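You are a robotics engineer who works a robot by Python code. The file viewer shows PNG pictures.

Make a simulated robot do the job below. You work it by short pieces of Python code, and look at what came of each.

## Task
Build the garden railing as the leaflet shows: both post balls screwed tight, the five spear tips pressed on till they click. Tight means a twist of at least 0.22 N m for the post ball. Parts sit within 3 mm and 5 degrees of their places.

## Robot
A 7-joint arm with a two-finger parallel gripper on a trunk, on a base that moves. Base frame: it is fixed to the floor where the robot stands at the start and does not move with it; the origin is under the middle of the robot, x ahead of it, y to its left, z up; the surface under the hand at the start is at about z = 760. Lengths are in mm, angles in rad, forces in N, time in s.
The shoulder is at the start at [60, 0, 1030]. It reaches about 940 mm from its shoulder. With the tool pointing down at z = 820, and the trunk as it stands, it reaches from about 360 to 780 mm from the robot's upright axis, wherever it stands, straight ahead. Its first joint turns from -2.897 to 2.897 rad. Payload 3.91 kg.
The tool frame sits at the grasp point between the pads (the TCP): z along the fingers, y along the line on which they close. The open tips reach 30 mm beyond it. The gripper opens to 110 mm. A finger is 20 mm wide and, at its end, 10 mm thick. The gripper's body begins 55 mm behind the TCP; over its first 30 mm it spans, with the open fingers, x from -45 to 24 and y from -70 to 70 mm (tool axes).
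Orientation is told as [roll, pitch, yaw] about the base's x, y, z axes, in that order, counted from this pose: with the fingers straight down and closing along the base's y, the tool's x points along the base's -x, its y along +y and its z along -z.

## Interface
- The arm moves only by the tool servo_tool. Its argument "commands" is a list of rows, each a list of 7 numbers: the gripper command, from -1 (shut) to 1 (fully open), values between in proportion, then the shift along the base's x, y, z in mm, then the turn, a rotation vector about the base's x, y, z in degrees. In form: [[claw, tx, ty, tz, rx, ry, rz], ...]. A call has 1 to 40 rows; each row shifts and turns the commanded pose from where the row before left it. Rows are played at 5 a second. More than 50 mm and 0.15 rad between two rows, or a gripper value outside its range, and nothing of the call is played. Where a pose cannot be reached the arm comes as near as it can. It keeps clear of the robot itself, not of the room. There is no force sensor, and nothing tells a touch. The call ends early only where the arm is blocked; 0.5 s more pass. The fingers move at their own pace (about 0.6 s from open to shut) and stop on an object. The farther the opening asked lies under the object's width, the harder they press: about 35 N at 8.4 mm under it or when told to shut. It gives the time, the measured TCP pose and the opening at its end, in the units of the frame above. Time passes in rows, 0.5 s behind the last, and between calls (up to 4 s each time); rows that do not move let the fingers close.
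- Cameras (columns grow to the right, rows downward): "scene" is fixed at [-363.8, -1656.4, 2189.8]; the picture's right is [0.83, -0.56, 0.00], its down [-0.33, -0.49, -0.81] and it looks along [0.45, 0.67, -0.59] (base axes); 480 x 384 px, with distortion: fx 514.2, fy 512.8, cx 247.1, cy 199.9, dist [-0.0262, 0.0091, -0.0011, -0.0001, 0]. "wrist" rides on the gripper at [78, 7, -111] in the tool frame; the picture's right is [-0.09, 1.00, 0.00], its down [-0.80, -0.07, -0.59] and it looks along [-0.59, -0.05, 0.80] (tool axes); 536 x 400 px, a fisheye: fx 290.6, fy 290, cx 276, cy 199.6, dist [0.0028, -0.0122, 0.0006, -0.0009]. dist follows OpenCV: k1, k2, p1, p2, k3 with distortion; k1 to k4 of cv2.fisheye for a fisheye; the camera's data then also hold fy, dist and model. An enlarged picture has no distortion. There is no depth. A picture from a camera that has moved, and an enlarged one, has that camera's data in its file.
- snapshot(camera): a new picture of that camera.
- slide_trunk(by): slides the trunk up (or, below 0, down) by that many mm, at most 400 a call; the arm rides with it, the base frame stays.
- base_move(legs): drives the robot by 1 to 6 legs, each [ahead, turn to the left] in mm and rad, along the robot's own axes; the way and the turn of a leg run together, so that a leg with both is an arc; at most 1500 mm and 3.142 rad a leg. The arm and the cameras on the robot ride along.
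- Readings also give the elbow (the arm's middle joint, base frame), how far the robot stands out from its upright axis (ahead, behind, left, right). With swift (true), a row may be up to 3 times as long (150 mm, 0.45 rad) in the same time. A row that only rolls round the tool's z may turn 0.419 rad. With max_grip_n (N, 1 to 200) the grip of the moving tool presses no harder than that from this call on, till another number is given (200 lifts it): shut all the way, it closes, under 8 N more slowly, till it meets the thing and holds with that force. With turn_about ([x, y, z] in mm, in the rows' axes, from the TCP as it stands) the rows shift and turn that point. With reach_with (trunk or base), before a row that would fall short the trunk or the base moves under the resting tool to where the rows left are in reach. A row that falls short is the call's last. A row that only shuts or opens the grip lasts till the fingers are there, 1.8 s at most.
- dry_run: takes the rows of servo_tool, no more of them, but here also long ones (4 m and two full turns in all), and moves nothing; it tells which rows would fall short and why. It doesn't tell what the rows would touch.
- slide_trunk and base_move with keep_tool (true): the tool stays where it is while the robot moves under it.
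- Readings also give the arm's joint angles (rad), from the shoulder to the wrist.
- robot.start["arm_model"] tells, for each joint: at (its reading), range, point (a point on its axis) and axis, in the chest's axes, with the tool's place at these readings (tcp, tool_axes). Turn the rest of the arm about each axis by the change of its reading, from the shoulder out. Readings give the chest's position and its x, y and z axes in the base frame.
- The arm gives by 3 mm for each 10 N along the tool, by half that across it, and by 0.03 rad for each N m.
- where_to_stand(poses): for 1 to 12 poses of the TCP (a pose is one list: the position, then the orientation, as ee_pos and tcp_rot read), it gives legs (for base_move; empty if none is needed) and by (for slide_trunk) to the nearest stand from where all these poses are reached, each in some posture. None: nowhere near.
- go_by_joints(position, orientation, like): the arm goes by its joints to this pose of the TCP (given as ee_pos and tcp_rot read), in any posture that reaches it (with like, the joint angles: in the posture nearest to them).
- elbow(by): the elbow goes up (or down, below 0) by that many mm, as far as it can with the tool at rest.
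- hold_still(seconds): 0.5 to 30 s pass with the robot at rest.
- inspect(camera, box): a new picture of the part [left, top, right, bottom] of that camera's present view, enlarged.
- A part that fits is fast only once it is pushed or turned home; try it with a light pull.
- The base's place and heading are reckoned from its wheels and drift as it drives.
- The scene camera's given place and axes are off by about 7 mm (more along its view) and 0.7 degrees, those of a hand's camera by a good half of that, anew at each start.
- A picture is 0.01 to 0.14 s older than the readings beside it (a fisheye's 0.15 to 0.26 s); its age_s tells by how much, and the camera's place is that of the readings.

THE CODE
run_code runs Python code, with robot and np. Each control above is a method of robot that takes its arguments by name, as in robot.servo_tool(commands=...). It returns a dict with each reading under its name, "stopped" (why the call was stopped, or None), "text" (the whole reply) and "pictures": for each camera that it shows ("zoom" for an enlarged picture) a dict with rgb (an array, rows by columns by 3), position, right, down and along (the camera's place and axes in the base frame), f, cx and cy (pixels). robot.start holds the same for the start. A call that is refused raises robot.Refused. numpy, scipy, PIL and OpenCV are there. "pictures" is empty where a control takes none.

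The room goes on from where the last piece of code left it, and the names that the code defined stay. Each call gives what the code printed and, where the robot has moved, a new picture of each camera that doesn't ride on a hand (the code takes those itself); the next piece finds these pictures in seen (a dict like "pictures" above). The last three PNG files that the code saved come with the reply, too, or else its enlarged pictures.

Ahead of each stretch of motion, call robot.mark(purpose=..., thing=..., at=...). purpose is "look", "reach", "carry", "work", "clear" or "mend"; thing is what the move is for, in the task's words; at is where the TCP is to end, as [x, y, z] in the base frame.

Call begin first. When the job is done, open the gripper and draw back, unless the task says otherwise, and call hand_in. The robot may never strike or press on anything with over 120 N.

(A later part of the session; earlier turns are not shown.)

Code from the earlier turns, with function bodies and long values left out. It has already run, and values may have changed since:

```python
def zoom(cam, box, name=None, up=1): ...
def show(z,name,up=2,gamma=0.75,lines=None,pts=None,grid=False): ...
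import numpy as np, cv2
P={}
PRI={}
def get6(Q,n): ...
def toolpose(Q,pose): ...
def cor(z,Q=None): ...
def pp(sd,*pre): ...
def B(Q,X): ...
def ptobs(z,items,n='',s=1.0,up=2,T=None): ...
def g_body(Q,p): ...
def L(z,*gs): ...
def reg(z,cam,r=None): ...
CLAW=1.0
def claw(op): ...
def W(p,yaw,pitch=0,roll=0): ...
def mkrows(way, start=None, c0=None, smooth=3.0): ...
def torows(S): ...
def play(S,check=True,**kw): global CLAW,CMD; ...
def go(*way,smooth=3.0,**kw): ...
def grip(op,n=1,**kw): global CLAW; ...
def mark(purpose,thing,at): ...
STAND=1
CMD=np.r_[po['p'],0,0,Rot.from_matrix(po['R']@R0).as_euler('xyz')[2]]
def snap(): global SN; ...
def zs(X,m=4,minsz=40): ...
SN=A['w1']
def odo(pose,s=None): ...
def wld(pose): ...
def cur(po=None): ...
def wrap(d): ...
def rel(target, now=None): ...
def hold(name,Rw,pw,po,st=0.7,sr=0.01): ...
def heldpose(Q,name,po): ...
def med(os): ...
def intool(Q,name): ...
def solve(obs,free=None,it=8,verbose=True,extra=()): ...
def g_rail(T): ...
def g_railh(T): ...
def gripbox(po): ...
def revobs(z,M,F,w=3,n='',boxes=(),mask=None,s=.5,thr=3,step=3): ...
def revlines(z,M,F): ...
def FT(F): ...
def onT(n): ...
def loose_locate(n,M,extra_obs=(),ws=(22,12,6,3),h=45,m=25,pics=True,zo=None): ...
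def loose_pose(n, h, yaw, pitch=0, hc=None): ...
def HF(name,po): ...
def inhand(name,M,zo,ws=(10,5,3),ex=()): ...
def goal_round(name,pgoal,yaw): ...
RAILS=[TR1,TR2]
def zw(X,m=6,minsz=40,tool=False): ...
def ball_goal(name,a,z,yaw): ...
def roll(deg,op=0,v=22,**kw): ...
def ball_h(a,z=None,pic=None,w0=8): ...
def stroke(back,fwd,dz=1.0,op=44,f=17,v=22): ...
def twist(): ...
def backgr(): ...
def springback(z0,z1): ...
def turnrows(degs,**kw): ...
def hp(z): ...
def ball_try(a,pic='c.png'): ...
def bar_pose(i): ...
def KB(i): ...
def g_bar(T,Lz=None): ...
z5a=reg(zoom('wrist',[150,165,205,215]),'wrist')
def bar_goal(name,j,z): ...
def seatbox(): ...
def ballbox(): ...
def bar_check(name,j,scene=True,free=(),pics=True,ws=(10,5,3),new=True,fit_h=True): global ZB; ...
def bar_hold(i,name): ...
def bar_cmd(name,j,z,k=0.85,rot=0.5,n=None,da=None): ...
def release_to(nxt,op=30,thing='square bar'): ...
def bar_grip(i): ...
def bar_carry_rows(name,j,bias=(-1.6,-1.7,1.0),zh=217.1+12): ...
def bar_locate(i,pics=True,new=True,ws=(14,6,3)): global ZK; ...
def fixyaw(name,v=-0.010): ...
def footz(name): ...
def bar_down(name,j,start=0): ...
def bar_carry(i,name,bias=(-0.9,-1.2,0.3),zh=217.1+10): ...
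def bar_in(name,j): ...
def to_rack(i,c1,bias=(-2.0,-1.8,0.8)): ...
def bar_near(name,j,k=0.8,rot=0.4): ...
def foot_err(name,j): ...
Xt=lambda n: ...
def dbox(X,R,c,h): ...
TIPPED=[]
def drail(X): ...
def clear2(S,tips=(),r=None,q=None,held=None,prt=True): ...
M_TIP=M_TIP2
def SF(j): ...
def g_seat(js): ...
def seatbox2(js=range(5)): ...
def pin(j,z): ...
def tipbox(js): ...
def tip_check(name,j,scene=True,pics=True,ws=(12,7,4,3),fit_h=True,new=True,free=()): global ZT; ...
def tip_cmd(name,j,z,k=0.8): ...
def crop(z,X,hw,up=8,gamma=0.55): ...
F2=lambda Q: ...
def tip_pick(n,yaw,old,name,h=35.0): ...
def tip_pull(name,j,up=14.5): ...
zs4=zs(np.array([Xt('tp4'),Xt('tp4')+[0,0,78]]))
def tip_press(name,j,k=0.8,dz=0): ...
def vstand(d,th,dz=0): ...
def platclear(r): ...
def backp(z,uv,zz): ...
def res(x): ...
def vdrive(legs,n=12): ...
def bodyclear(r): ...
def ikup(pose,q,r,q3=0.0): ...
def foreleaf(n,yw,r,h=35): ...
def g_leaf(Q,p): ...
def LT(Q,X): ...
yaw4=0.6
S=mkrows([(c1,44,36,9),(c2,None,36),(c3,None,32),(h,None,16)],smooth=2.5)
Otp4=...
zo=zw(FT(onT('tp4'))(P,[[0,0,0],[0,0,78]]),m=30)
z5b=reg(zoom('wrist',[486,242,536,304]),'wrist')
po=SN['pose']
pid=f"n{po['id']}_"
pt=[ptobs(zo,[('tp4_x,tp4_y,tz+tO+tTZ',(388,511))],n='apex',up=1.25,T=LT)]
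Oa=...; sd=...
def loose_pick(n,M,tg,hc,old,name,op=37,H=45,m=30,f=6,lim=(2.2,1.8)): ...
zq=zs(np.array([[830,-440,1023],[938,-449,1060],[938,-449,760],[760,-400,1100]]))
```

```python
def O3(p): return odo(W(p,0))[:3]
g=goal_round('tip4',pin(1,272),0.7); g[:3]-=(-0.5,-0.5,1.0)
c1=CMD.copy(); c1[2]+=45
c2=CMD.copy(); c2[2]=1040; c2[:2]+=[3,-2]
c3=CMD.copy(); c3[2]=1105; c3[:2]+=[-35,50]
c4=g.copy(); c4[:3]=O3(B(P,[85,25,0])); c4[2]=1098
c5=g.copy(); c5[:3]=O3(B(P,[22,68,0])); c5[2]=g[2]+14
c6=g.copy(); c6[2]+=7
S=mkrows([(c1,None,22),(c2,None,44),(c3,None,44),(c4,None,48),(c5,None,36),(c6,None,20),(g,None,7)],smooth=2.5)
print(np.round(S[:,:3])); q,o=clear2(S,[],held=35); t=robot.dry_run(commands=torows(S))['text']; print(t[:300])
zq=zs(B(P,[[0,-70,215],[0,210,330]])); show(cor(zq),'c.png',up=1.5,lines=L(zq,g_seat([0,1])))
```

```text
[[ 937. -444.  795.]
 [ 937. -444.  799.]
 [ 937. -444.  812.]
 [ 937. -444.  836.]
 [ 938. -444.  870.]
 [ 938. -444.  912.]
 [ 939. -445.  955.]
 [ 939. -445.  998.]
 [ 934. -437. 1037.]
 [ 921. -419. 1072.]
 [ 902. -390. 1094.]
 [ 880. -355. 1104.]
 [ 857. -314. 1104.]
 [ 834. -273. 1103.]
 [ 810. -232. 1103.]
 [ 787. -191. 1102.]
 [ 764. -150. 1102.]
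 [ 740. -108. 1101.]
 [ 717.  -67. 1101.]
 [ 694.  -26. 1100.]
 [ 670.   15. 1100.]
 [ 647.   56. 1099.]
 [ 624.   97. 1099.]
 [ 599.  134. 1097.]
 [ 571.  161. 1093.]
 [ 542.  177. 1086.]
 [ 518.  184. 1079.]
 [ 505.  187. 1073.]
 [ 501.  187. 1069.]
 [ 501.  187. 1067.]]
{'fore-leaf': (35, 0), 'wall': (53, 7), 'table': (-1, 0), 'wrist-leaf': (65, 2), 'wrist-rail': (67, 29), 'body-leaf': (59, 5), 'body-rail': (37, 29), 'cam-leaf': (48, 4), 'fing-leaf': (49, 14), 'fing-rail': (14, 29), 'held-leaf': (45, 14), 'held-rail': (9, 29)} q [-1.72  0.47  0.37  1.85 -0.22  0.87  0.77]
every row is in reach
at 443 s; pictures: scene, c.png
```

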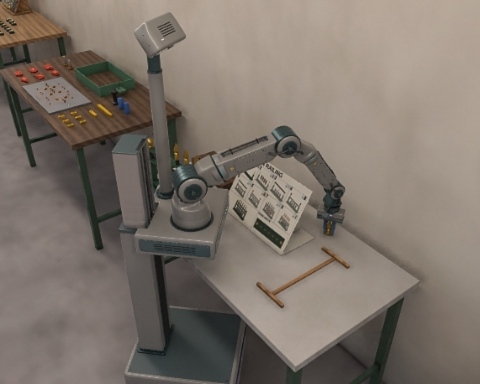

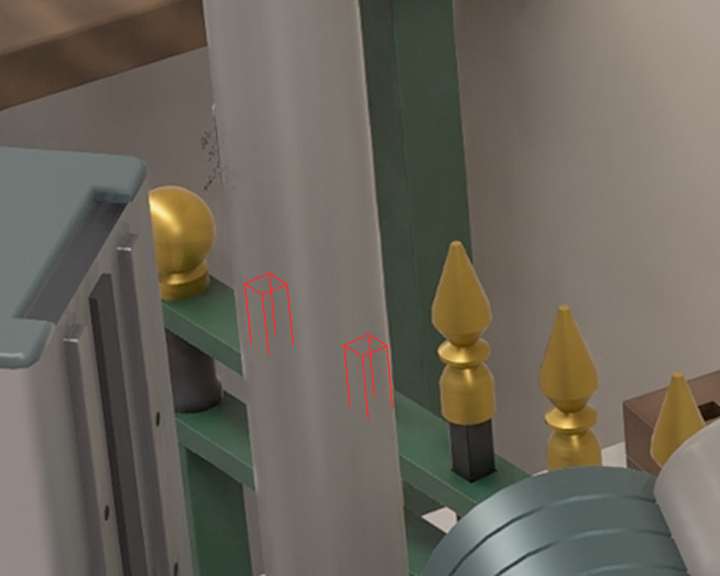

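```python
mark('carry','spear tip',wld(g)); play(S)
snap(); po=SN['pose']; F=HF('tip4',po); a=70
zo=zw(np.r_[FT(F)(P,[[0,0,0],[0,0,60]]),B(P,[[0,a,217],[0,a,160]])],m=24)
zf=zw(B(P,[[-55,a-90,0],[-55,a+90,0],[10,a+85,240],[10,a-85,240]]))
ZT=(zo,zf,None)
show(cor(zo),'a.png',up=1.25,lines=np.concatenate([revlines(zo,M_TIP,F),L(zo,g_seat([1]),g_railh(RAILS[-1]),g_rail(RAILS[-1]))]))
show(cor(zf),'b.png',up=1.5,lines=L(zf,g_seat([0,1,2]),g_railh(RAILS[-1]),g_rail(RAILS[-1]),g_body))
```

```text
t 448.7 ee [501.8, 186.6, 1066.5] [-0.004, 0.01, 0.702] err [ 0.9   0.05 -0.81] [-4.1  8.1 -3.7] open 21.6 stopped None J [-1.71  0.47  0.38  1.85 -0.22  0.87  0.77] chest z 1148.8
at 449 s; pictures: scene, a.png, b.png
```

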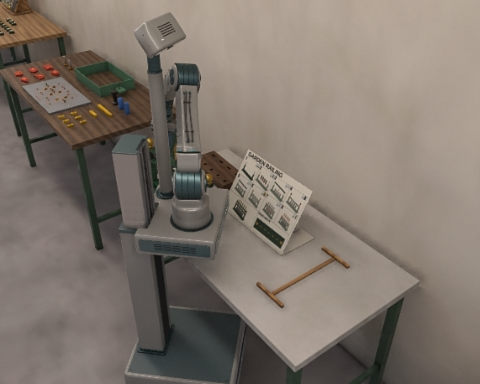

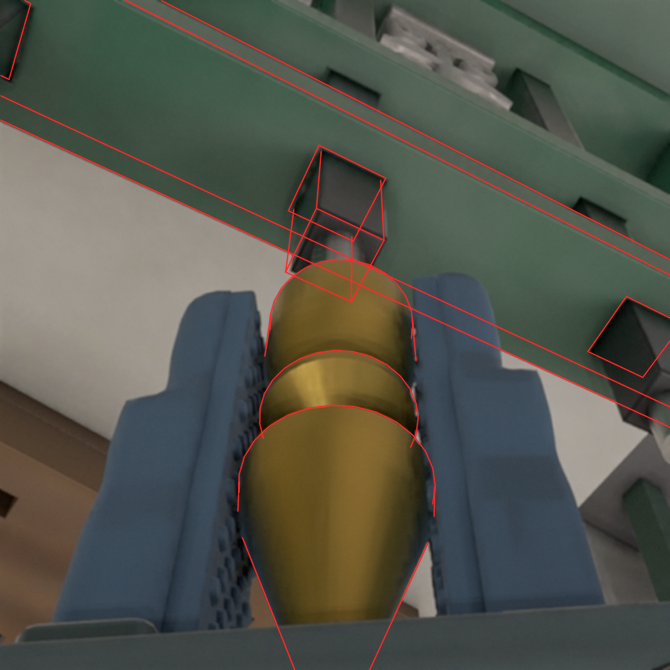

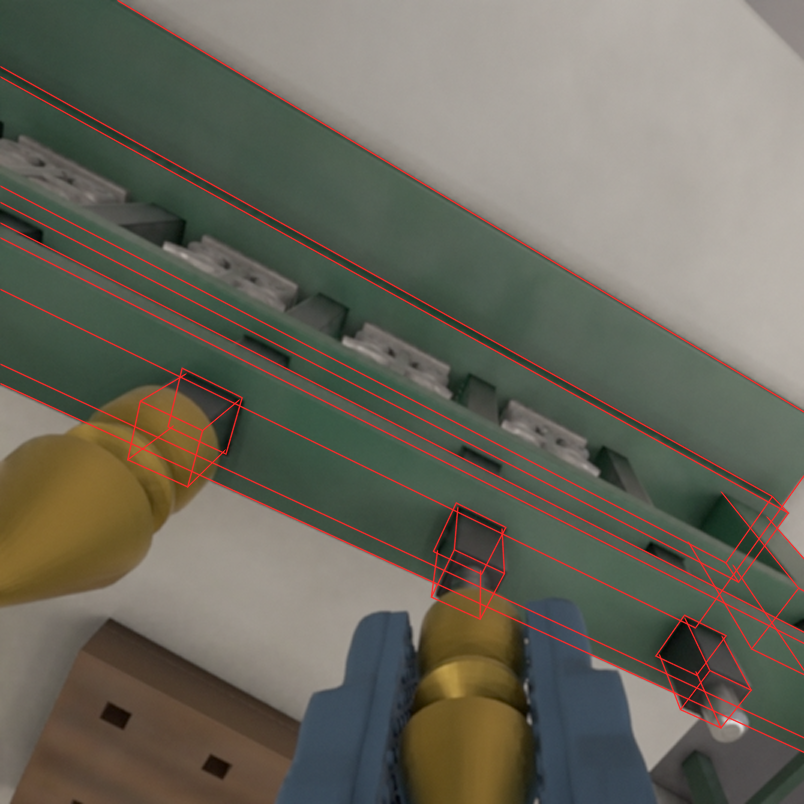

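```python
P['tip4_2']=0.; PRI['tip4_2']=(0.1,0.03)
O,sd=tip_check('tip4',1,scene=False,new=False,ws=(7,4,3))
print(get6(P,'tip4_')*[1,1,1,1e3,1e3,1e3])
```

```text
oB:0.18(62) oBh:0.13(9) oRh:0.21(70) oRe:0.43(149) fB:0.22(330) fBh:0.25(26) fRh:0.15(57) fRe:0.18(156) fLh:0.44(43) fS:1.08(50) oS:1.08(21) ih:0.25(128)
base n,a,z [  0.11   1.05 270.87] tilt [7.09 1.77] in tool [ 0.15  0.18 35.05] true-cmd [-0.8   0.39  0.9   2.6   3.95 -6.48]
[ 0.77  0.21  0.1  -2.34 11.36 -0.  ]
at 449 s; pictures: a.png
```

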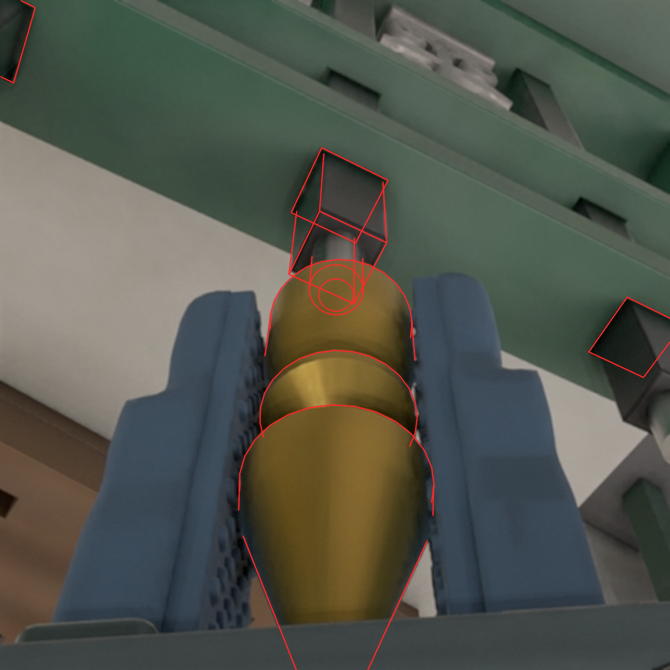

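```python
def tip_press(name,j,k=0.8,dz=0,scene=False):
    c=tip_cmd(name,j,252+dz,k=k); c1=c.copy(); c1[2]+=11
    r=go((c1,None,5),(c,None,4),smooth=0.8)
    O,sd=tip_check(name,j,fit_h=False,scene=scene)
    z=heldpose(P,name,SN['pose'])[1][2]-P['tz']
    if z>257.0: print('NOT ON THE PIN'); return False
    mark('work','spear tip',pin(j,246.4+34))
    c=tip_cmd(name,j,246.4,k=0.3); c[2]=CMD[2]-(252-246.4)-10.0
    r=go((c,None,4),smooth=0.6)
    O,sd=tip_check(name,j,fit_h=False,scene=scene)
    return True
print(tip_press('tip4',1))
zp1=zw(pin(1,246.4)[None]+np.array([[0,0,-25],[0,0,8]]),m=18); show(cor(zp1),'b.png',up=1.25,gamma=.5)
```

```text
t 450.2 ee [501.1, 185.9, 1050.1] [-0.004, 0.01, 0.702] err [0.15 0.19 1.66] [-4.1  8.1 -3.7] open 21.6 stopped None J [-1.72  0.49  0.37  1.87 -0.23  0.83  0.78] chest z 1148.8
oB:0.19(44) oBh:0.12(11) oRh:0.15(54) oRe:0.19(152) fB:0.30(331) fBh:0.18(26) fRh:0.15(58) fRe:0.09(151) fLh:0.35(45) fS:1.02(33) oS:1.12(4) ih:0.22(142)
base n,a,z [ -0.16   0.07 254.21] tilt [6.94 1.37] in tool [ 0.15  0.18 35.05] true-cmd [-0.96  0.21  3.11  2.88  3.61 -6.37]
t 451.4 ee [501.0, 185.7, 1042.5] [-0.001, 0.004, 0.706] err [-0.    0.01  9.66] [2.1 5.5 0.3] open 21.6 stopped None J [-1.72  0.51  0.37  1.87 -0.24  0.81  0.78] chest z 1150.0
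oB:0.20(39) oBh:0.10(12) oRh:0.16(49) oRe:0.21(212) fB:0.32(331) fBh:0.18(27) fRh:0.18(56) fRe:0.12(137) fLh:0.34(45) fS:0.95(30) oS:1.28(4) ih:0.18(142)
base n,a,z [ -0.19   0.11 245.79] tilt [ 3.11 -1.09] in tool [ 0.15  0.18 35.05] true-cmd [-1.16  0.15 10.29  3.04 -0.94 -0.95]
True
at 451 s; pictures: scene, a.png, b.png
```

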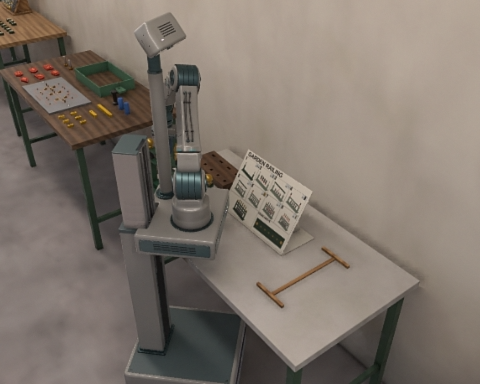

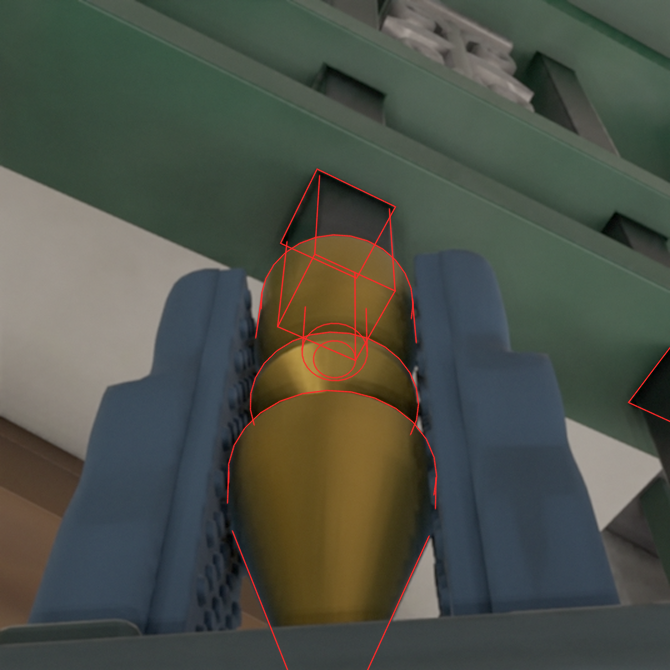

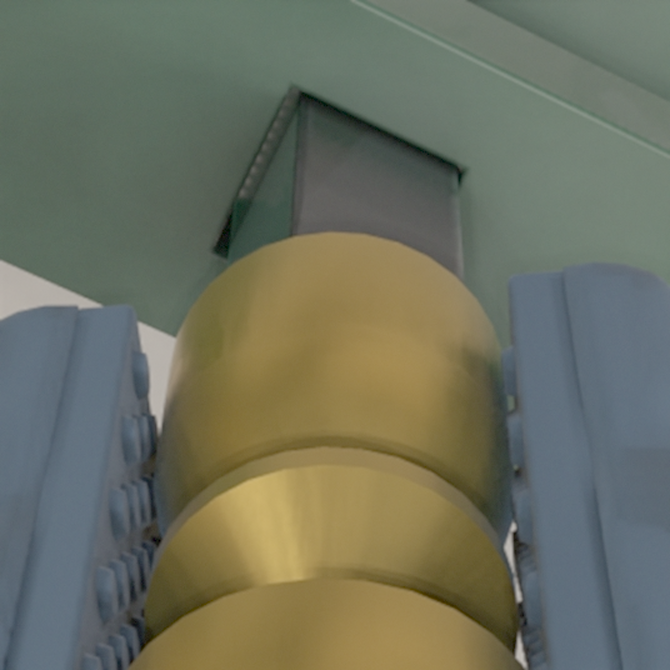

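```python
c=CMD.copy(); c[2]+=18.3
r=go((c,None,7),smooth=0.8)
O,sd=tip_check('tip4',1,fit_h=False,scene=False)
zp2=zw(pin(1,246.4)[None]+np.array([[0,0,-25],[0,0,8]]),m=18); show(cor(zp2),'b.png',up=1.25,gamma=.5); show(cor(zp2),'c.png',up=1.25,gamma=.5,lines=L(zp2,g_seat([1])))
```

```text
t 452.5 ee [500.1, 186.4, 1051.8] [-0.002, 0.01, 0.707] err [-0.9   0.71  0.66] [-2.6  9.4  1.3] open 21.6 stopped None J [-1.72  0.49  0.38  1.87 -0.23  0.83  0.77] chest z 1149.6
oB:0.21(44) oBh:0.14(11) oRh:0.15(54) oRe:0.24(129) fB:0.29(329) fBh:0.23(27) fRh:0.15(58) fRe:0.07(144) fLh:0.42(45) fS:1.09(33) oS:0.74(4) ih:0.43(144)
base n,a,z [ -0.25   0.47 252.31] tilt [5.72 2.88] in tool [ 0.15  0.18 35.05] true-cmd [-1.21  0.66 -1.49  1.    3.34  1.52]
at 453 s; pictures: scene, a.png, b.png, c.png
```

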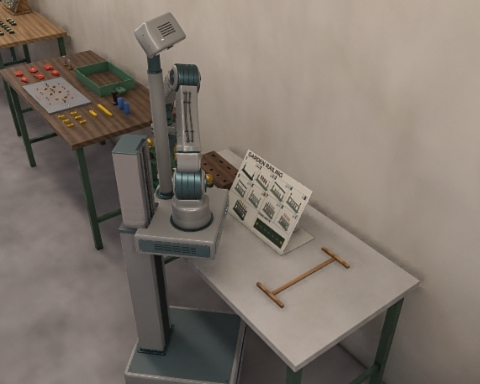

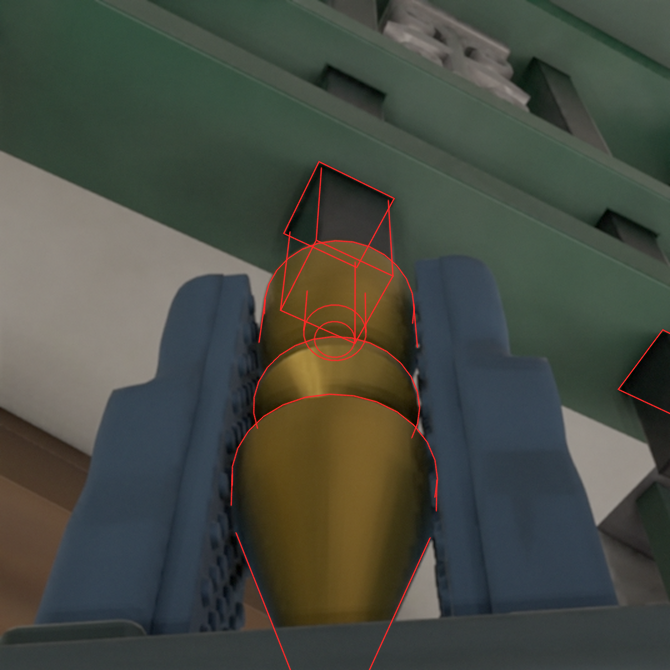

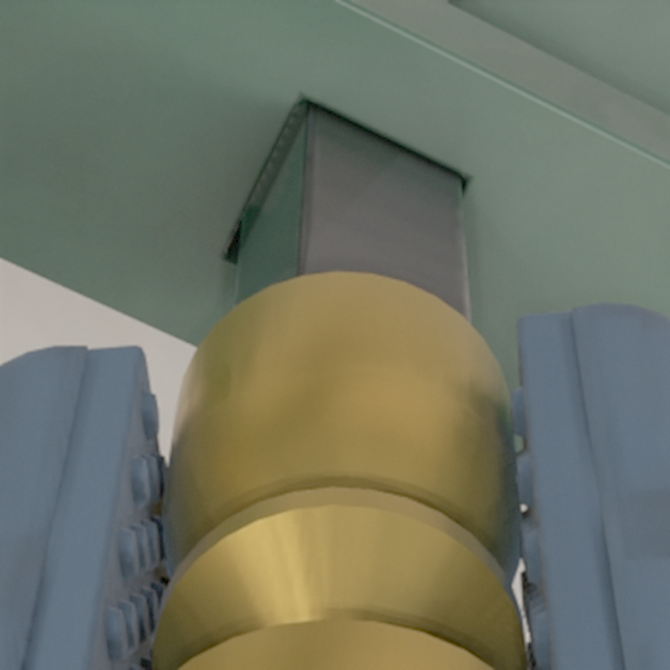

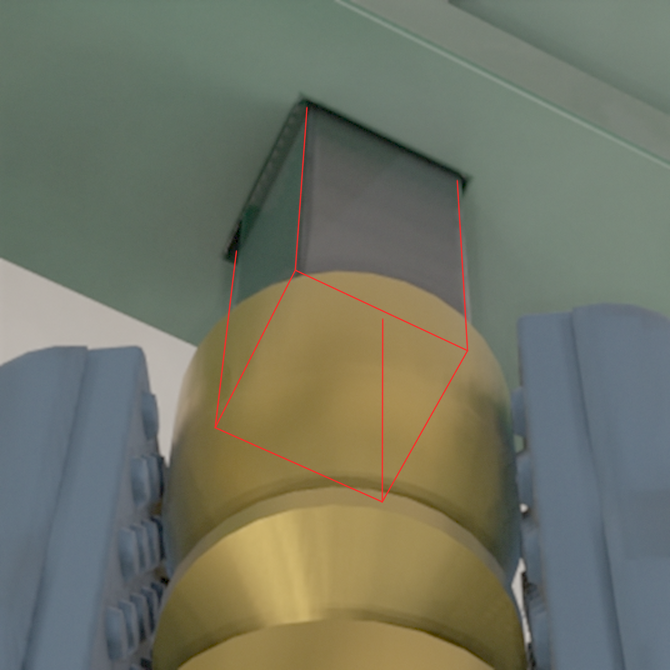

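```python
c=CMD.copy(); c[2]+=4.5
r=go((c,None,5),smooth=0.5)
O,sd=tip_check('tip4',1,fit_h=False,scene=False,pics=False)
zp2=zw(pin(1,246.4)[None]+np.array([[0,0,-25],[0,0,8]]),m=18); show(cor(zp2),'b.png',up=1.25,gamma=.5); show(cor(zp2),'c.png',up=1.25,gamma=.5,lines=L(zp2,g_seat([1])))
```

```text
t 453.3 ee [502.7, 185.0, 1056.0] [-0.002, 0.01, 0.707] err [ 1.7  -0.69  0.36] [-2.6  9.4  1.3] open 21.6 stopped None J [-1.72  0.49  0.38  1.86 -0.23  0.84  0.77] chest z 1149.7
oB:0.16(53) oBh:0.13(11) oRh:0.20(62) oRe:0.26(168) fB:0.26(334) fBh:0.18(27) fRh:0.16(57) fRe:0.07(147) fLh:0.45(42) fS:1.12(38) oS:0.86(4) ih:0.42(143)
base n,a,z [ -0.21   0.91 258.45] tilt [5.41 1.92] in tool [ 0.15  0.18 35.05] true-cmd [-1.25  1.06  0.15  1.66  2.58  1.22]
at 453 s; pictures: scene, b.png, c.png
```

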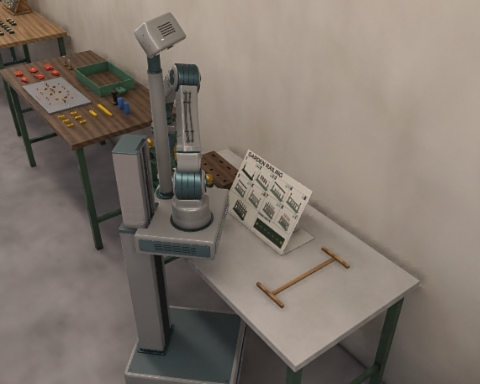

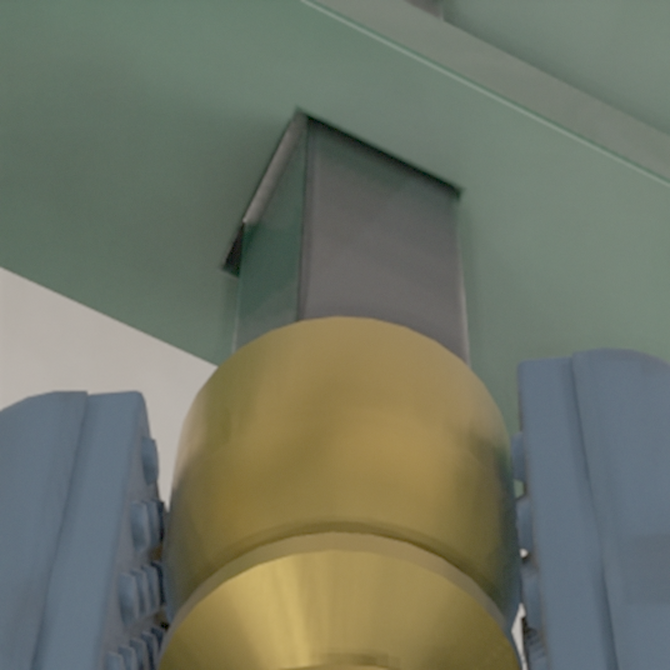

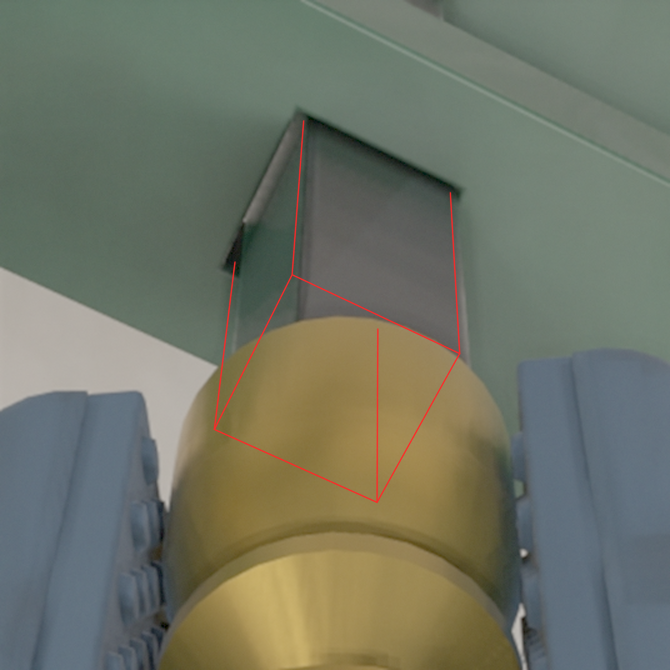

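```python
c=CMD.copy(); c[2]-=15.3; c[1]-=0.4
c1=c.copy(); c1[2]+=4
r=go((c1,None,8),(c,None,4),smooth=0.8)
TIPPED.append(1)
yaw5=1.1
c0=CMD.copy(); c0[2]+=3.5
c1=c0.copy(); c1[:3]+=[50*np.cos(.6),50*np.sin(.6),48]
tg=loose_pose('tp5',35,yaw5); h=odo(tg); h[2]+=50; h[:3]-=(0,0,0.5)
c2=h.copy(); c2[2]=1092; c2[:2]+=[-8,22]
c3=h.copy(); c3[2]=1005; c3[:2]+=[5,2]
c4=h.copy(); c4[2]+=50
S=mkrows([(c1,None,26),(c2,44,48),(c3,None,38),(c4,None,34),(h,None,16)],start=c0,c0=claw(42),smooth=2.5)
print(np.round(S[:,:3]))
S_=np.r_[[np.r_[CMD,CLAW]],S,[S[-1]-[0,0,25,0,0,0,0]],[S[-1]-[0,0,50,0,0,0,0]]]; q,o=clear2(S_[1:],['tp5'])
t=robot.dry_run(commands=torows(S_))['text']; print(t[:300])
```

```text
t 454.2 ee [499.5, 185.4, 1042.4] [-0.002, 0.01, 0.707] err [-1.5   0.11  2.06] [-2.6  9.4  1.3] open 21.6 stopped None J [-1.72  0.51  0.37  1.87 -0.24  0.81  0.78] chest z 1149.7
[[ 501.  185. 1044.]
 [ 504.  187. 1047.]
 [ 513.  193. 1058.]
 [ 527.  202. 1074.]
 [ 550.  201. 1086.]
 [ 581.  186. 1091.]
 [ 619.  161. 1092.]
 [ 658.  134. 1092.]
 [ 697.  107. 1092.]
 [ 735.   81. 1092.]
 [ 774.   54. 1092.]
 [ 812.   28. 1092.]
 [ 851.    1. 1092.]
 [ 888.  -25. 1090.]
 [ 913.  -44. 1076.]
 [ 926.  -56. 1048.]
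 [ 930.  -63. 1013.]
 [ 931.  -66.  979.]
 [ 930.  -67.  946.]
 [ 929.  -68.  914.]
 [ 928.  -68.  890.]
 [ 928.  -68.  872.]
 [ 928.  -68.  857.]
 [ 928.  -68.  848.]
 [ 928.  -68.  845.]]
{'fore-leaf': (45, 26), 'wall': (50, 17), 'table': (5, 26), 'wrist-leaf': (65, 25), 'wrist-rail': (18, 0), 'wrist-tp5': (18, 26), 'body-leaf': (59, 19), 'body-rail': (11, 0), 'body-tp5': (11, 26), 'cam-leaf': (43, 20), 'fing-leaf': (46, 12), 'fing-rail': (7, 1), 'fing-tp5': (10, 26)} q [-0.94  1.19  0.24  1.34 -0.37  0.65 -0.51]
every row is in reach
at 454 s; pictures: scene
```

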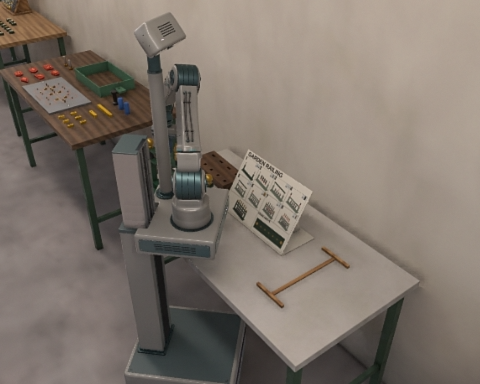

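```python
mark('clear','spear tip',wld(c1)); go((c0,42,3),smooth=1.0)
mark('reach','spear tip',tg); play(S)
Otp5=revobs(z5a,M_TIP,onT('tp5'),w=4,n='s',thr=3)
snap(); Ot5=loose_locate('tp5',M_TIP,Otp5,ws=(35,18,8,3),h=78,m=24)
d=wrap(loose_pose('tp5',35,yaw5)-cur()); print(d*[1,1,1,1e3,1e3,1e3]); show(cor(SN),'a.png',up=1.5,lines=L(SN,g_leaf))
```

```text
t 455.2 ee [500.8, 185.4, 1045.0] [-0.002, 0.01, 0.707] err [-0.2   0.11  1.16] [-2.6  9.4  1.3] open 42.4 stopped None J [-1.72  0.5   0.37  1.87 -0.24  0.82  0.78] chest z 1149.7
t 460.5 ee [927.3, -70.4, 845.7] [0.0, 0.01, 1.105] err [-0.5  -2.1   0.69] [-8.9  4.5 -0.7] open 43.4 stopped None J [-0.94  1.09  0.24  1.39 -0.34  0.72 -0.53] chest z 1150.4
o:0.38(373)
n157_0=-0.10±0.06  n157_1=0.35±0.08  n157_2=-1.80±0.15  n157_3=0.0007±0.0007  n157_4=-0.0005±0.0006  n157_5=0.0000±0.0015  tp5_x=931.11±0.03  tp5_y=-75.16±0.03
[  1.9   -0.85 -49.61  -0.72  -9.22   0.73]
at 460 s; pictures: scene, b.png, a.png
```

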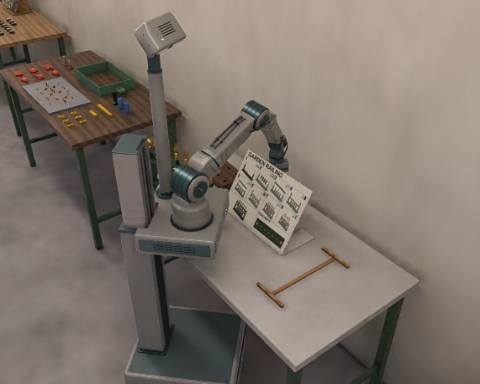

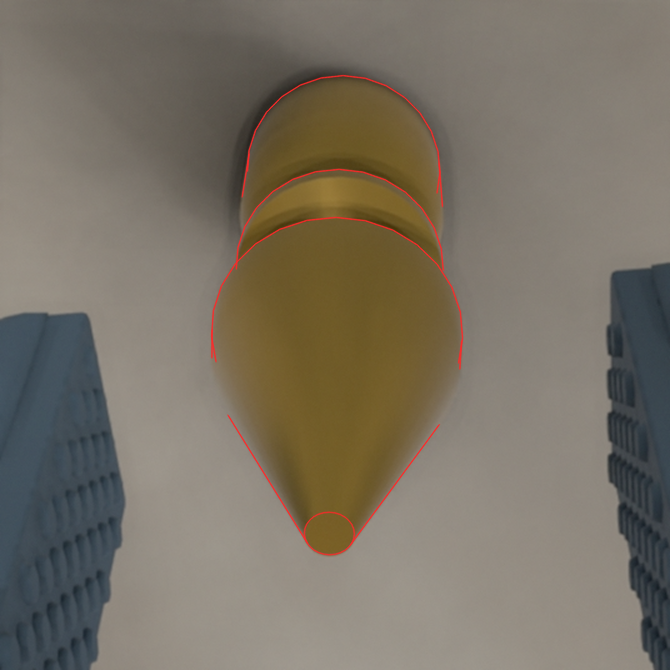

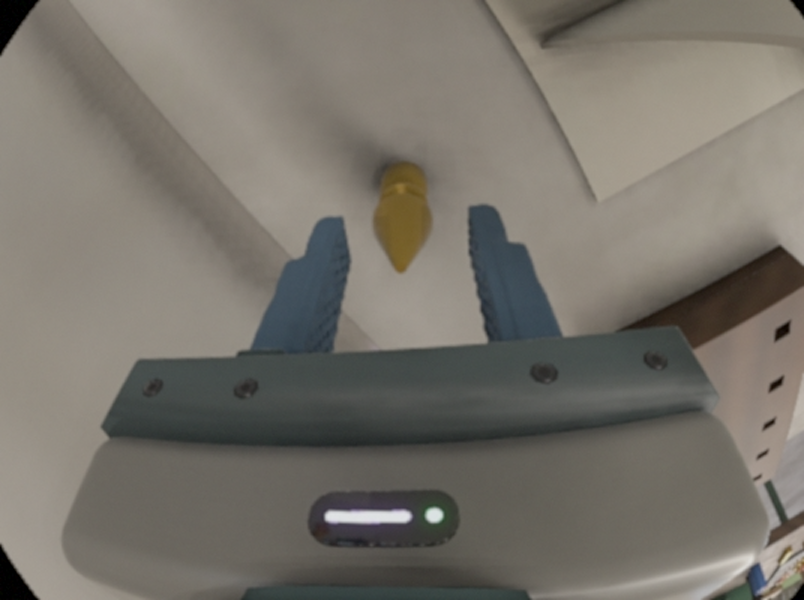

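```python
tip_pick('tp5',yaw5,Otp5,'tip5',h=35.5)
P['tip5_2']=0.; PRI['tip5_2']=(0.1,0.03)
Oo=inhand('tip5',M_TIP,zw(FT(HF('tip5',SN['pose']))(P,[[0,0,0],[0,0,62]]),m=26),ws=(6,3)); print(intool(P,'tip5')[1])
g=goal_round('tip5',pin(0,271),0.94); g[:3]-=(-1.0,0.2,0.8)
c1=CMD.copy(); c1[2]+=45
c2=CMD.copy(); c2[2]=1030; c2[:2]+=[4,2]
c3=CMD.copy(); c3[2]=1100; c3[:2]+=[-45,55]
c4=g.copy(); c4[:3]=O3(B(P,[80,128,0])); c4[2]=1090
c5=g.copy(); c5[:3]=O3(B(P,[20,140,0])); c5[2]=g[2]+13
c6=g.copy(); c6[2]+=7
S=mkrows([(c1,None,22),(c2,None,44),(c3,None,44),(c4,None,48),(c5,None,36),(c6,None,20),(g,None,7)],smooth=2.5)
print(np.round(S[:,:3])); q,o=clear2(S,[],held=35); t=robot.dry_run(commands=torows(S))['text']; print(t[:300])
```

```text
t 462.1 ee [929.1, -70.5, 798.5] [0.003, 0.005, 1.105] err [-0.45 -1.43  2.61] [-3.1  4.9 -0.7] open 32.4 stopped None J [-0.94  1.19  0.23  1.33 -0.35  0.66 -0.53] chest z 1150.3
o:0.33(378)
n158_0=0.50±0.04  n158_1=0.55±0.05  n158_2=-1.65±0.10  n158_3=-0.0023±0.0007  n158_4=0.0001±0.0006  n158_5=-0.0000±0.0015  tp5_x=931.11±0.03  tp5_y=-75.16±0.03
part in tool [0.06 0.82 6.35]
t 463.0 ee [929.9, -69.1, 798.2] [0.003, 0.005, 1.105] err [ 0.35 -0.03  2.31] [-3.1  4.9 -0.7] open 23.2 stopped None J [-0.94  1.19  0.23  1.33 -0.35  0.67 -0.53] chest z 1150.3
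t 463.6 ee [930.0, -69.3, 797.7] [0.004, 0.006, 1.106] err [ 0.45 -0.23  1.81] [-3.6  6.3  0.3] open 22.2 stopped None J [-0.94  1.19  0.23  1.33 -0.35  0.67 -0.53] chest z 1150.3
ih:0.30(231)
[ 0.04 -0.64  0.49  4.89 11.6   0.  ] [ 0.44  0.45 35.86]
[ 0.29  0.44 36.24]
[[ 930.  -69.  796.]
 [ 930.  -69.  800.]
 [ 930.  -69.  813.]
 [ 930.  -69.  837.]
 [ 930.  -69.  870.]
 [ 931.  -68.  911.]
 [ 932.  -68.  954.]
 [ 932.  -66.  996.]
 [ 924.  -57. 1034.]
 [ 908.  -39. 1067.]
 [ 883.  -14. 1088.]
 [ 852.   13. 1098.]
 [ 817.   44. 1098.]
 [ 781.   74. 1097.]
 [ 746.  105. 1096.]
 [ 710.  135. 1094.]
 [ 674.  166. 1093.]
 [ 639.  196. 1092.]
 [ 603.  226. 1091.]
 [ 568.  247. 1089.]
 [ 534.  256. 1085.]
 [ 507.  256. 1080.]
 [ 493.  255. 1074.]
 [ 490.  255. 1070.]
 [ 490.  255. 1069.]]
{'fore-leaf': (46, 0), 'wall': (49, 6), 'table': (0, 0), 'wrist-leaf': (67, 2), 'wrist-rail': (68, 24), 'body-leaf': (62, 5), 'body-rail': (45, 24), 'cam-leaf': (45, 4), 'fing-leaf': (55, 10), 'fing-rail': (15, 24), 'held-leaf': (56, 11), 'held-rail': (10, 24)} q [-1.8   0.61  0.38  1.61 -0.27  0.98  0.6 ]
every row is in reach
at 464 s; pictures: scene, b.png
```

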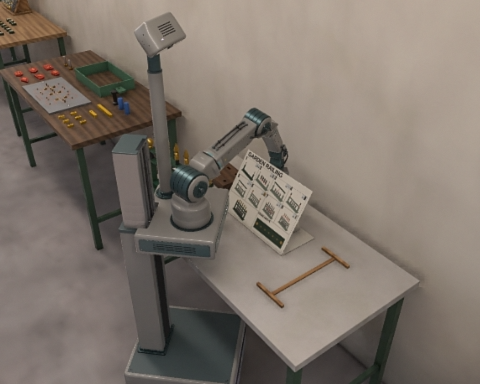

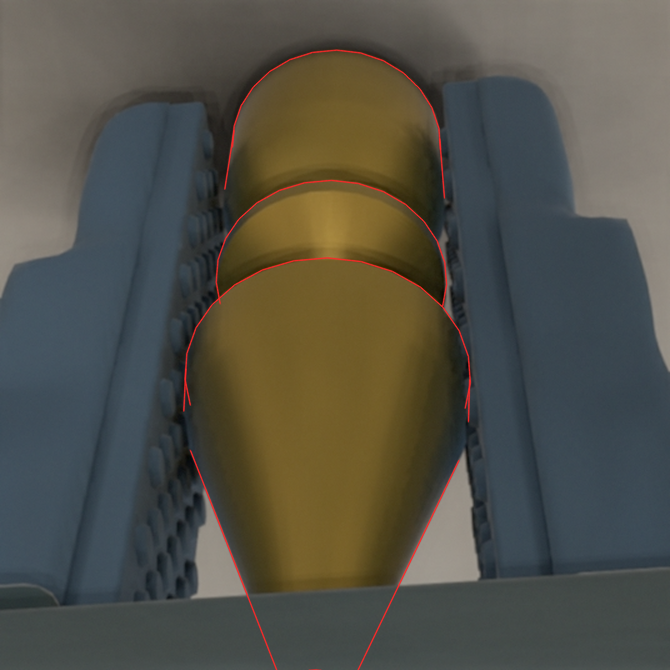

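```python
mark('carry','spear tip',wld(g)); play(S)
O,sd=tip_check('tip5',0,scene=False,ws=(12,7,4,3))
zf=ZT[1]; show(cor(zf),'b.png',up=1.5,lines=np.concatenate([L(zf,g_seat([0]),g_railh(RAILS[-1]),g_rail(RAILS[-1]),g_body),revlines(zf,M_TIP,lambda Q:(np.eye(3),pin(1,246.4)))]))
```

```text
t 468.9 ee [489.1, 254.7, 1069.7] [-0.006, 0.008, 0.947] err [-0.75 -0.21  0.97] [-1.   6.9  1.3] open 22.1 stopped None J [-1.8   0.61  0.38  1.61 -0.26  0.99  0.59] chest z 1148.4
oB:0.38(137) oRh:0.13(35) oRe:0.38(227) fB:0.30(323) fBh:0.17(25) fRh:0.22(45) fRe:0.19(275) fLh:0.50(35) fS:1.30(25) oS:1.58(41) ih:0.23(150)
base n,a,z [ -0.08   0.98 272.36] tilt [ 1.33 -0.73] in tool [ 0.33  0.42 36.25] true-cmd [-1.18  1.14  2.16  1.9  -0.76  1.55]
at 469 s; pictures: scene, a.png, b.png
```

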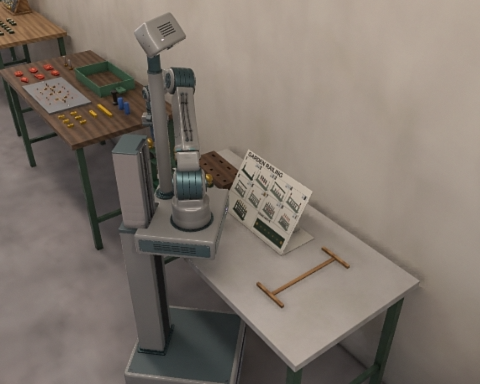

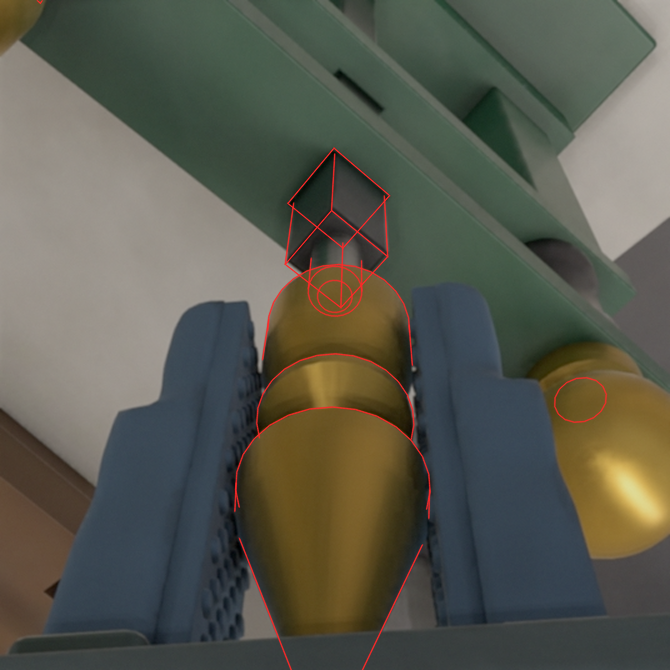

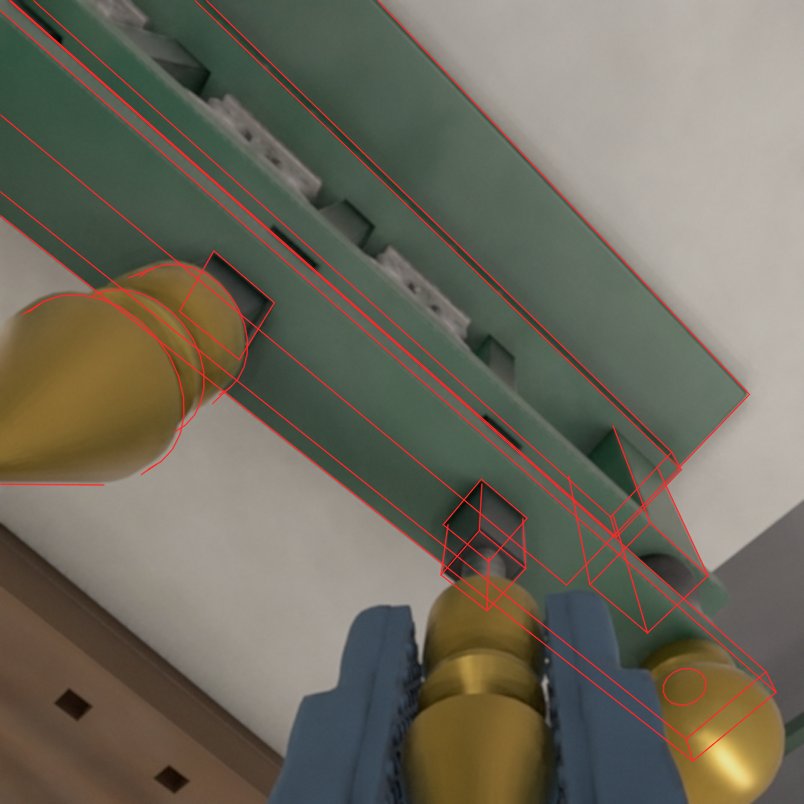

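```python
print(tip_press('tip5',0,dz=0.5))
```

```text
t 470.5 ee [491.0, 253.5, 1051.6] [-0.006, 0.006, 0.948] err [ 0.97 -0.64  2.72] [0.6 5.8 2.3] open 22.1 stopped None J [-1.81  0.63  0.37  1.62 -0.27  0.94  0.6 ] chest z 1148.4
oB:0.31(124) oRh:0.25(42) oRe:0.09(301) fB:0.31(322) fBh:0.19(25) fRh:0.17(45) fRe:0.16(289) fLh:0.46(38) fS:1.52(10) oS:1.70(7) ih:0.19(158)
base n,a,z [  0.2    0.28 253.69] tilt [ 0.72 -1.48] in tool [ 0.33  0.42 36.25] true-cmd [-0.99  1.23  3.36  2.   -1.72  1.72]
t 471.8 ee [489.6, 254.0, 1043.8] [-0.003, 0.003, 0.945] err [-0.39 -0.05 10.52] [ 4.8  6.4 -0.7] open 22.1 stopped None J [-1.81  0.64  0.37  1.63 -0.28  0.93  0.6 ] chest z 1148.8
oB:0.37(125) oRh:0.21(44) oRe:0.14(362) fB:0.29(325) fBh:0.16(25) fRh:0.14(45) fRe:0.16(333) fLh:0.40(41) fS:1.03(6) ih:0.42(162)
base n,a,z [ -0.4    0.03 245.78] tilt [ 2.3  -5.41] in tool [ 0.33  0.42 36.25] true-cmd [-1.43  0.85 11.05  5.9  -3.39  1.37]
True
at 472 s; pictures: scene, a.png
```

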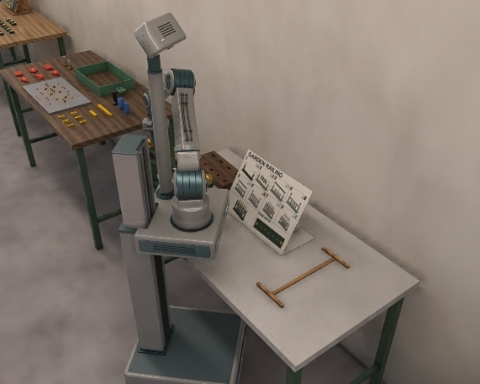

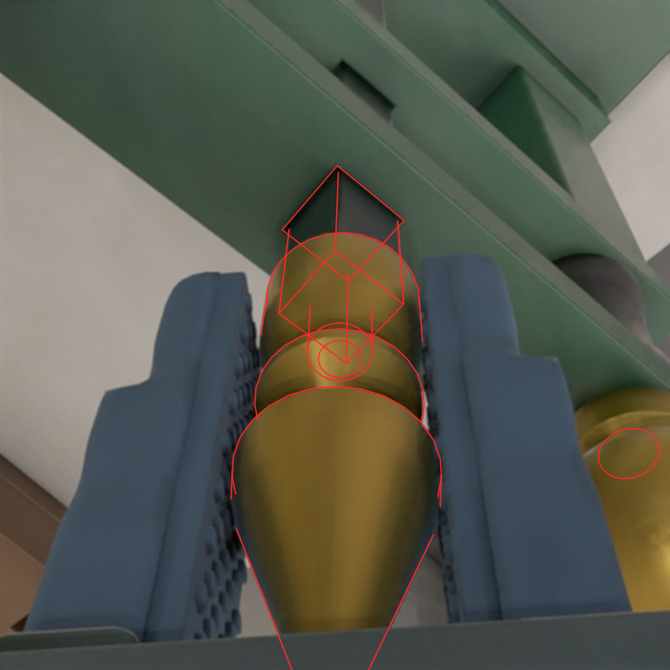

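```python
c=CMD.copy(); c[2]+=21.5
r=go((c,None,7),smooth=0.8)
O,sd=tip_check('tip5',0,fit_h=False,scene=False,pics=False)
zp2=zw(pin(0,246.4)[None]+np.array([[0,0,-25],[0,0,8]]),m=18); show(cor(zp2),'b.png',up=1.25,gamma=.5); show(cor(zp2),'c.png',up=1.25,gamma=.5,lines=L(zp2,g_seat([0])))
```

```text
t 473.0 ee [490.2, 255.6, 1056.5] [-0.005, 0.011, 0.949] err [0.21 1.55 1.72] [-2.9  9.5  3.3] open 22.1 stopped None J [-1.8   0.63  0.38  1.62 -0.27  0.96  0.59] chest z 1149.1
oB:0.31(123) oRh:0.19(42) oRe:0.21(255) fB:0.28(322) fBh:0.13(25) fRh:0.17(44) fRe:0.13(284) fLh:0.40(38) fS:0.79(9) ih:0.43(171)
base n,a,z [ -0.54  -0.06 255.53] tilt [5.38 1.18] in tool [ 0.33  0.42 36.25] true-cmd [-1.47  0.99 -0.71  3.42  3.46  2.  ]
at 473 s; pictures: scene, b.png, c.png
```

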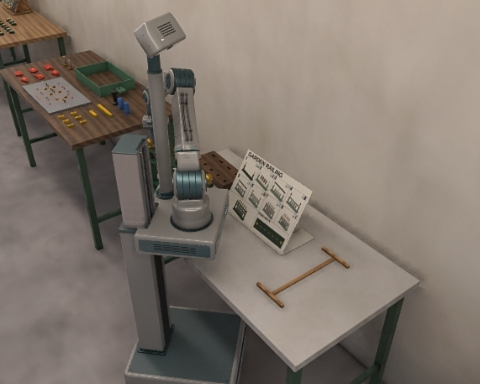

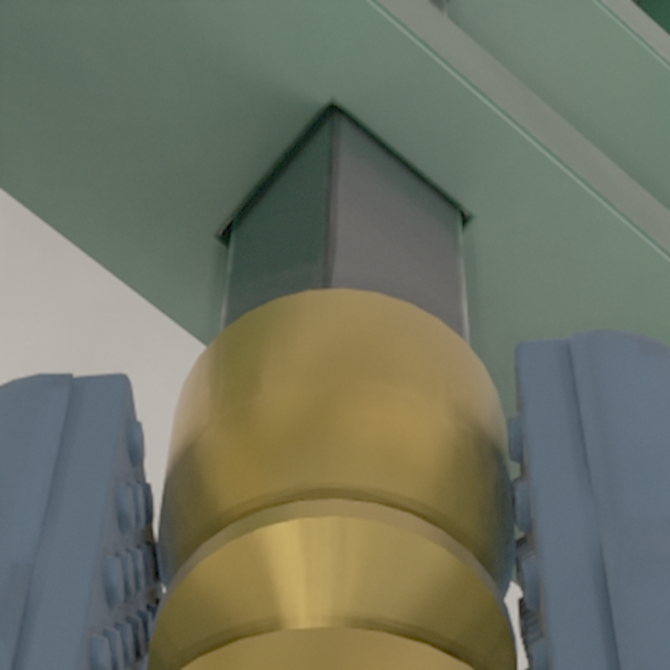

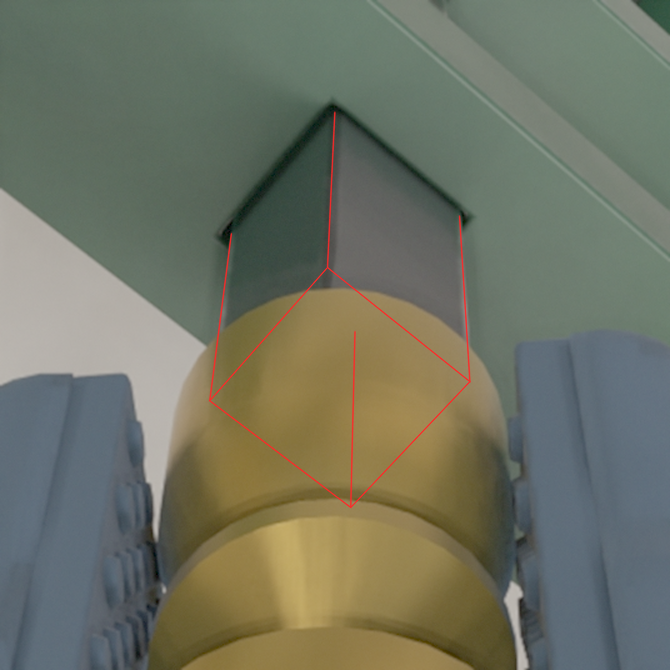

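```python
c=CMD.copy(); c[2]-=14.6
c1=c.copy(); c1[2]+=5
r=go((c1,None,8),(c,None,4),smooth=0.8)
O,sd=tip_check('tip5',0,fit_h=False,scene=False,pics=False)
TIPPED.append(0)
c0=CMD.copy(); c0[2]+=3.5
c1=c0.copy(); c1[2]+=105
c2=odo(W(B(P,[-95,25,0]),0.25)); c2[2]=1215
S=mkrows([(c1,56,28),(c2,80,40)],start=c0,c0=claw(44),smooth=2.5)
print(np.round(S[:,:3])); q,o=clear2(S)
t=robot.dry_run(commands=torows(np.r_[[np.r_[CMD,CLAW]],S]))['text']; print(t[:300])
if 'every row' in t and min(v[0] for k,v in o.items() if k.endswith('rail'))>5:
    mark('clear','spear tip',wld(c2)); go((c0,44,3),smooth=1.0); play(S)
    snap(); show(cor(SN),'a.png',up=2)
```

```text
t 473.9 ee [488.8, 254.8, 1044.1] [-0.004, 0.009, 0.948] err [-1.19  0.75  3.92] [-0.7  9.1  2.3] open 22.1 stopped None J [-1.81  0.64  0.37  1.63 -0.28  0.93  0.6 ] chest z 1149.3
oB:0.35(123) oRh:0.25(44) oRe:0.08(300) fB:0.28(321) fBh:0.13(25) fRh:0.12(45) fRe:0.17(308) fLh:0.46(40) fS:0.88(4) ih:0.46(159)
base n,a,z [ -0.01   0.65 246.67] tilt [5.11 1.15] in tool [ 0.33  0.42 36.25] true-cmd [-1.08  1.78  5.04  3.24  3.24  1.55]
[[ 490.  254. 1044.]
 [ 490.  254. 1049.]
 [ 490.  254. 1063.]
 [ 490.  254. 1087.]
 [ 490.  254. 1113.]
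 [ 487.  249. 1137.]
 [ 479.  236. 1155.]
 [ 466.  214. 1169.]
 [ 452.  190. 1182.]
 [ 437.  166. 1194.]
 [ 424.  144. 1206.]
 [ 416.  130. 1213.]
 [ 413.  126. 1215.]]
{'wrist-rail': (18, 0), 'body-rail': (11, 0), 'cam-rail': (66, 0), 'fing-rail': (8, 0)} q [-1.84  0.09  0.36  1.9  -0.03  1.16  1.23]
every row is in reach
t 475.1 ee [489.9, 254.3, 1045.4] [-0.006, 0.009, 0.949] err [-0.09  0.25  1.72] [-1.9  7.5  3.3] open 44.4 stopped None J [-1.81  0.64  0.37  1.63 -0.28  0.93  0.6 ] chest z 1149.2
t 479.6 ee [414.7, 124.7, 1215.5] [0.005, 0.008, 0.254] err [ 1.35 -0.82  0.5 ] [ 2.8  9.  -1.7] open 79.3 stopped None J [-1.07  0.2   1.24  1.9  -0.2   1.18  1.4 ] chest z 1149.5
at 480 s; pictures: scene, a.png
```

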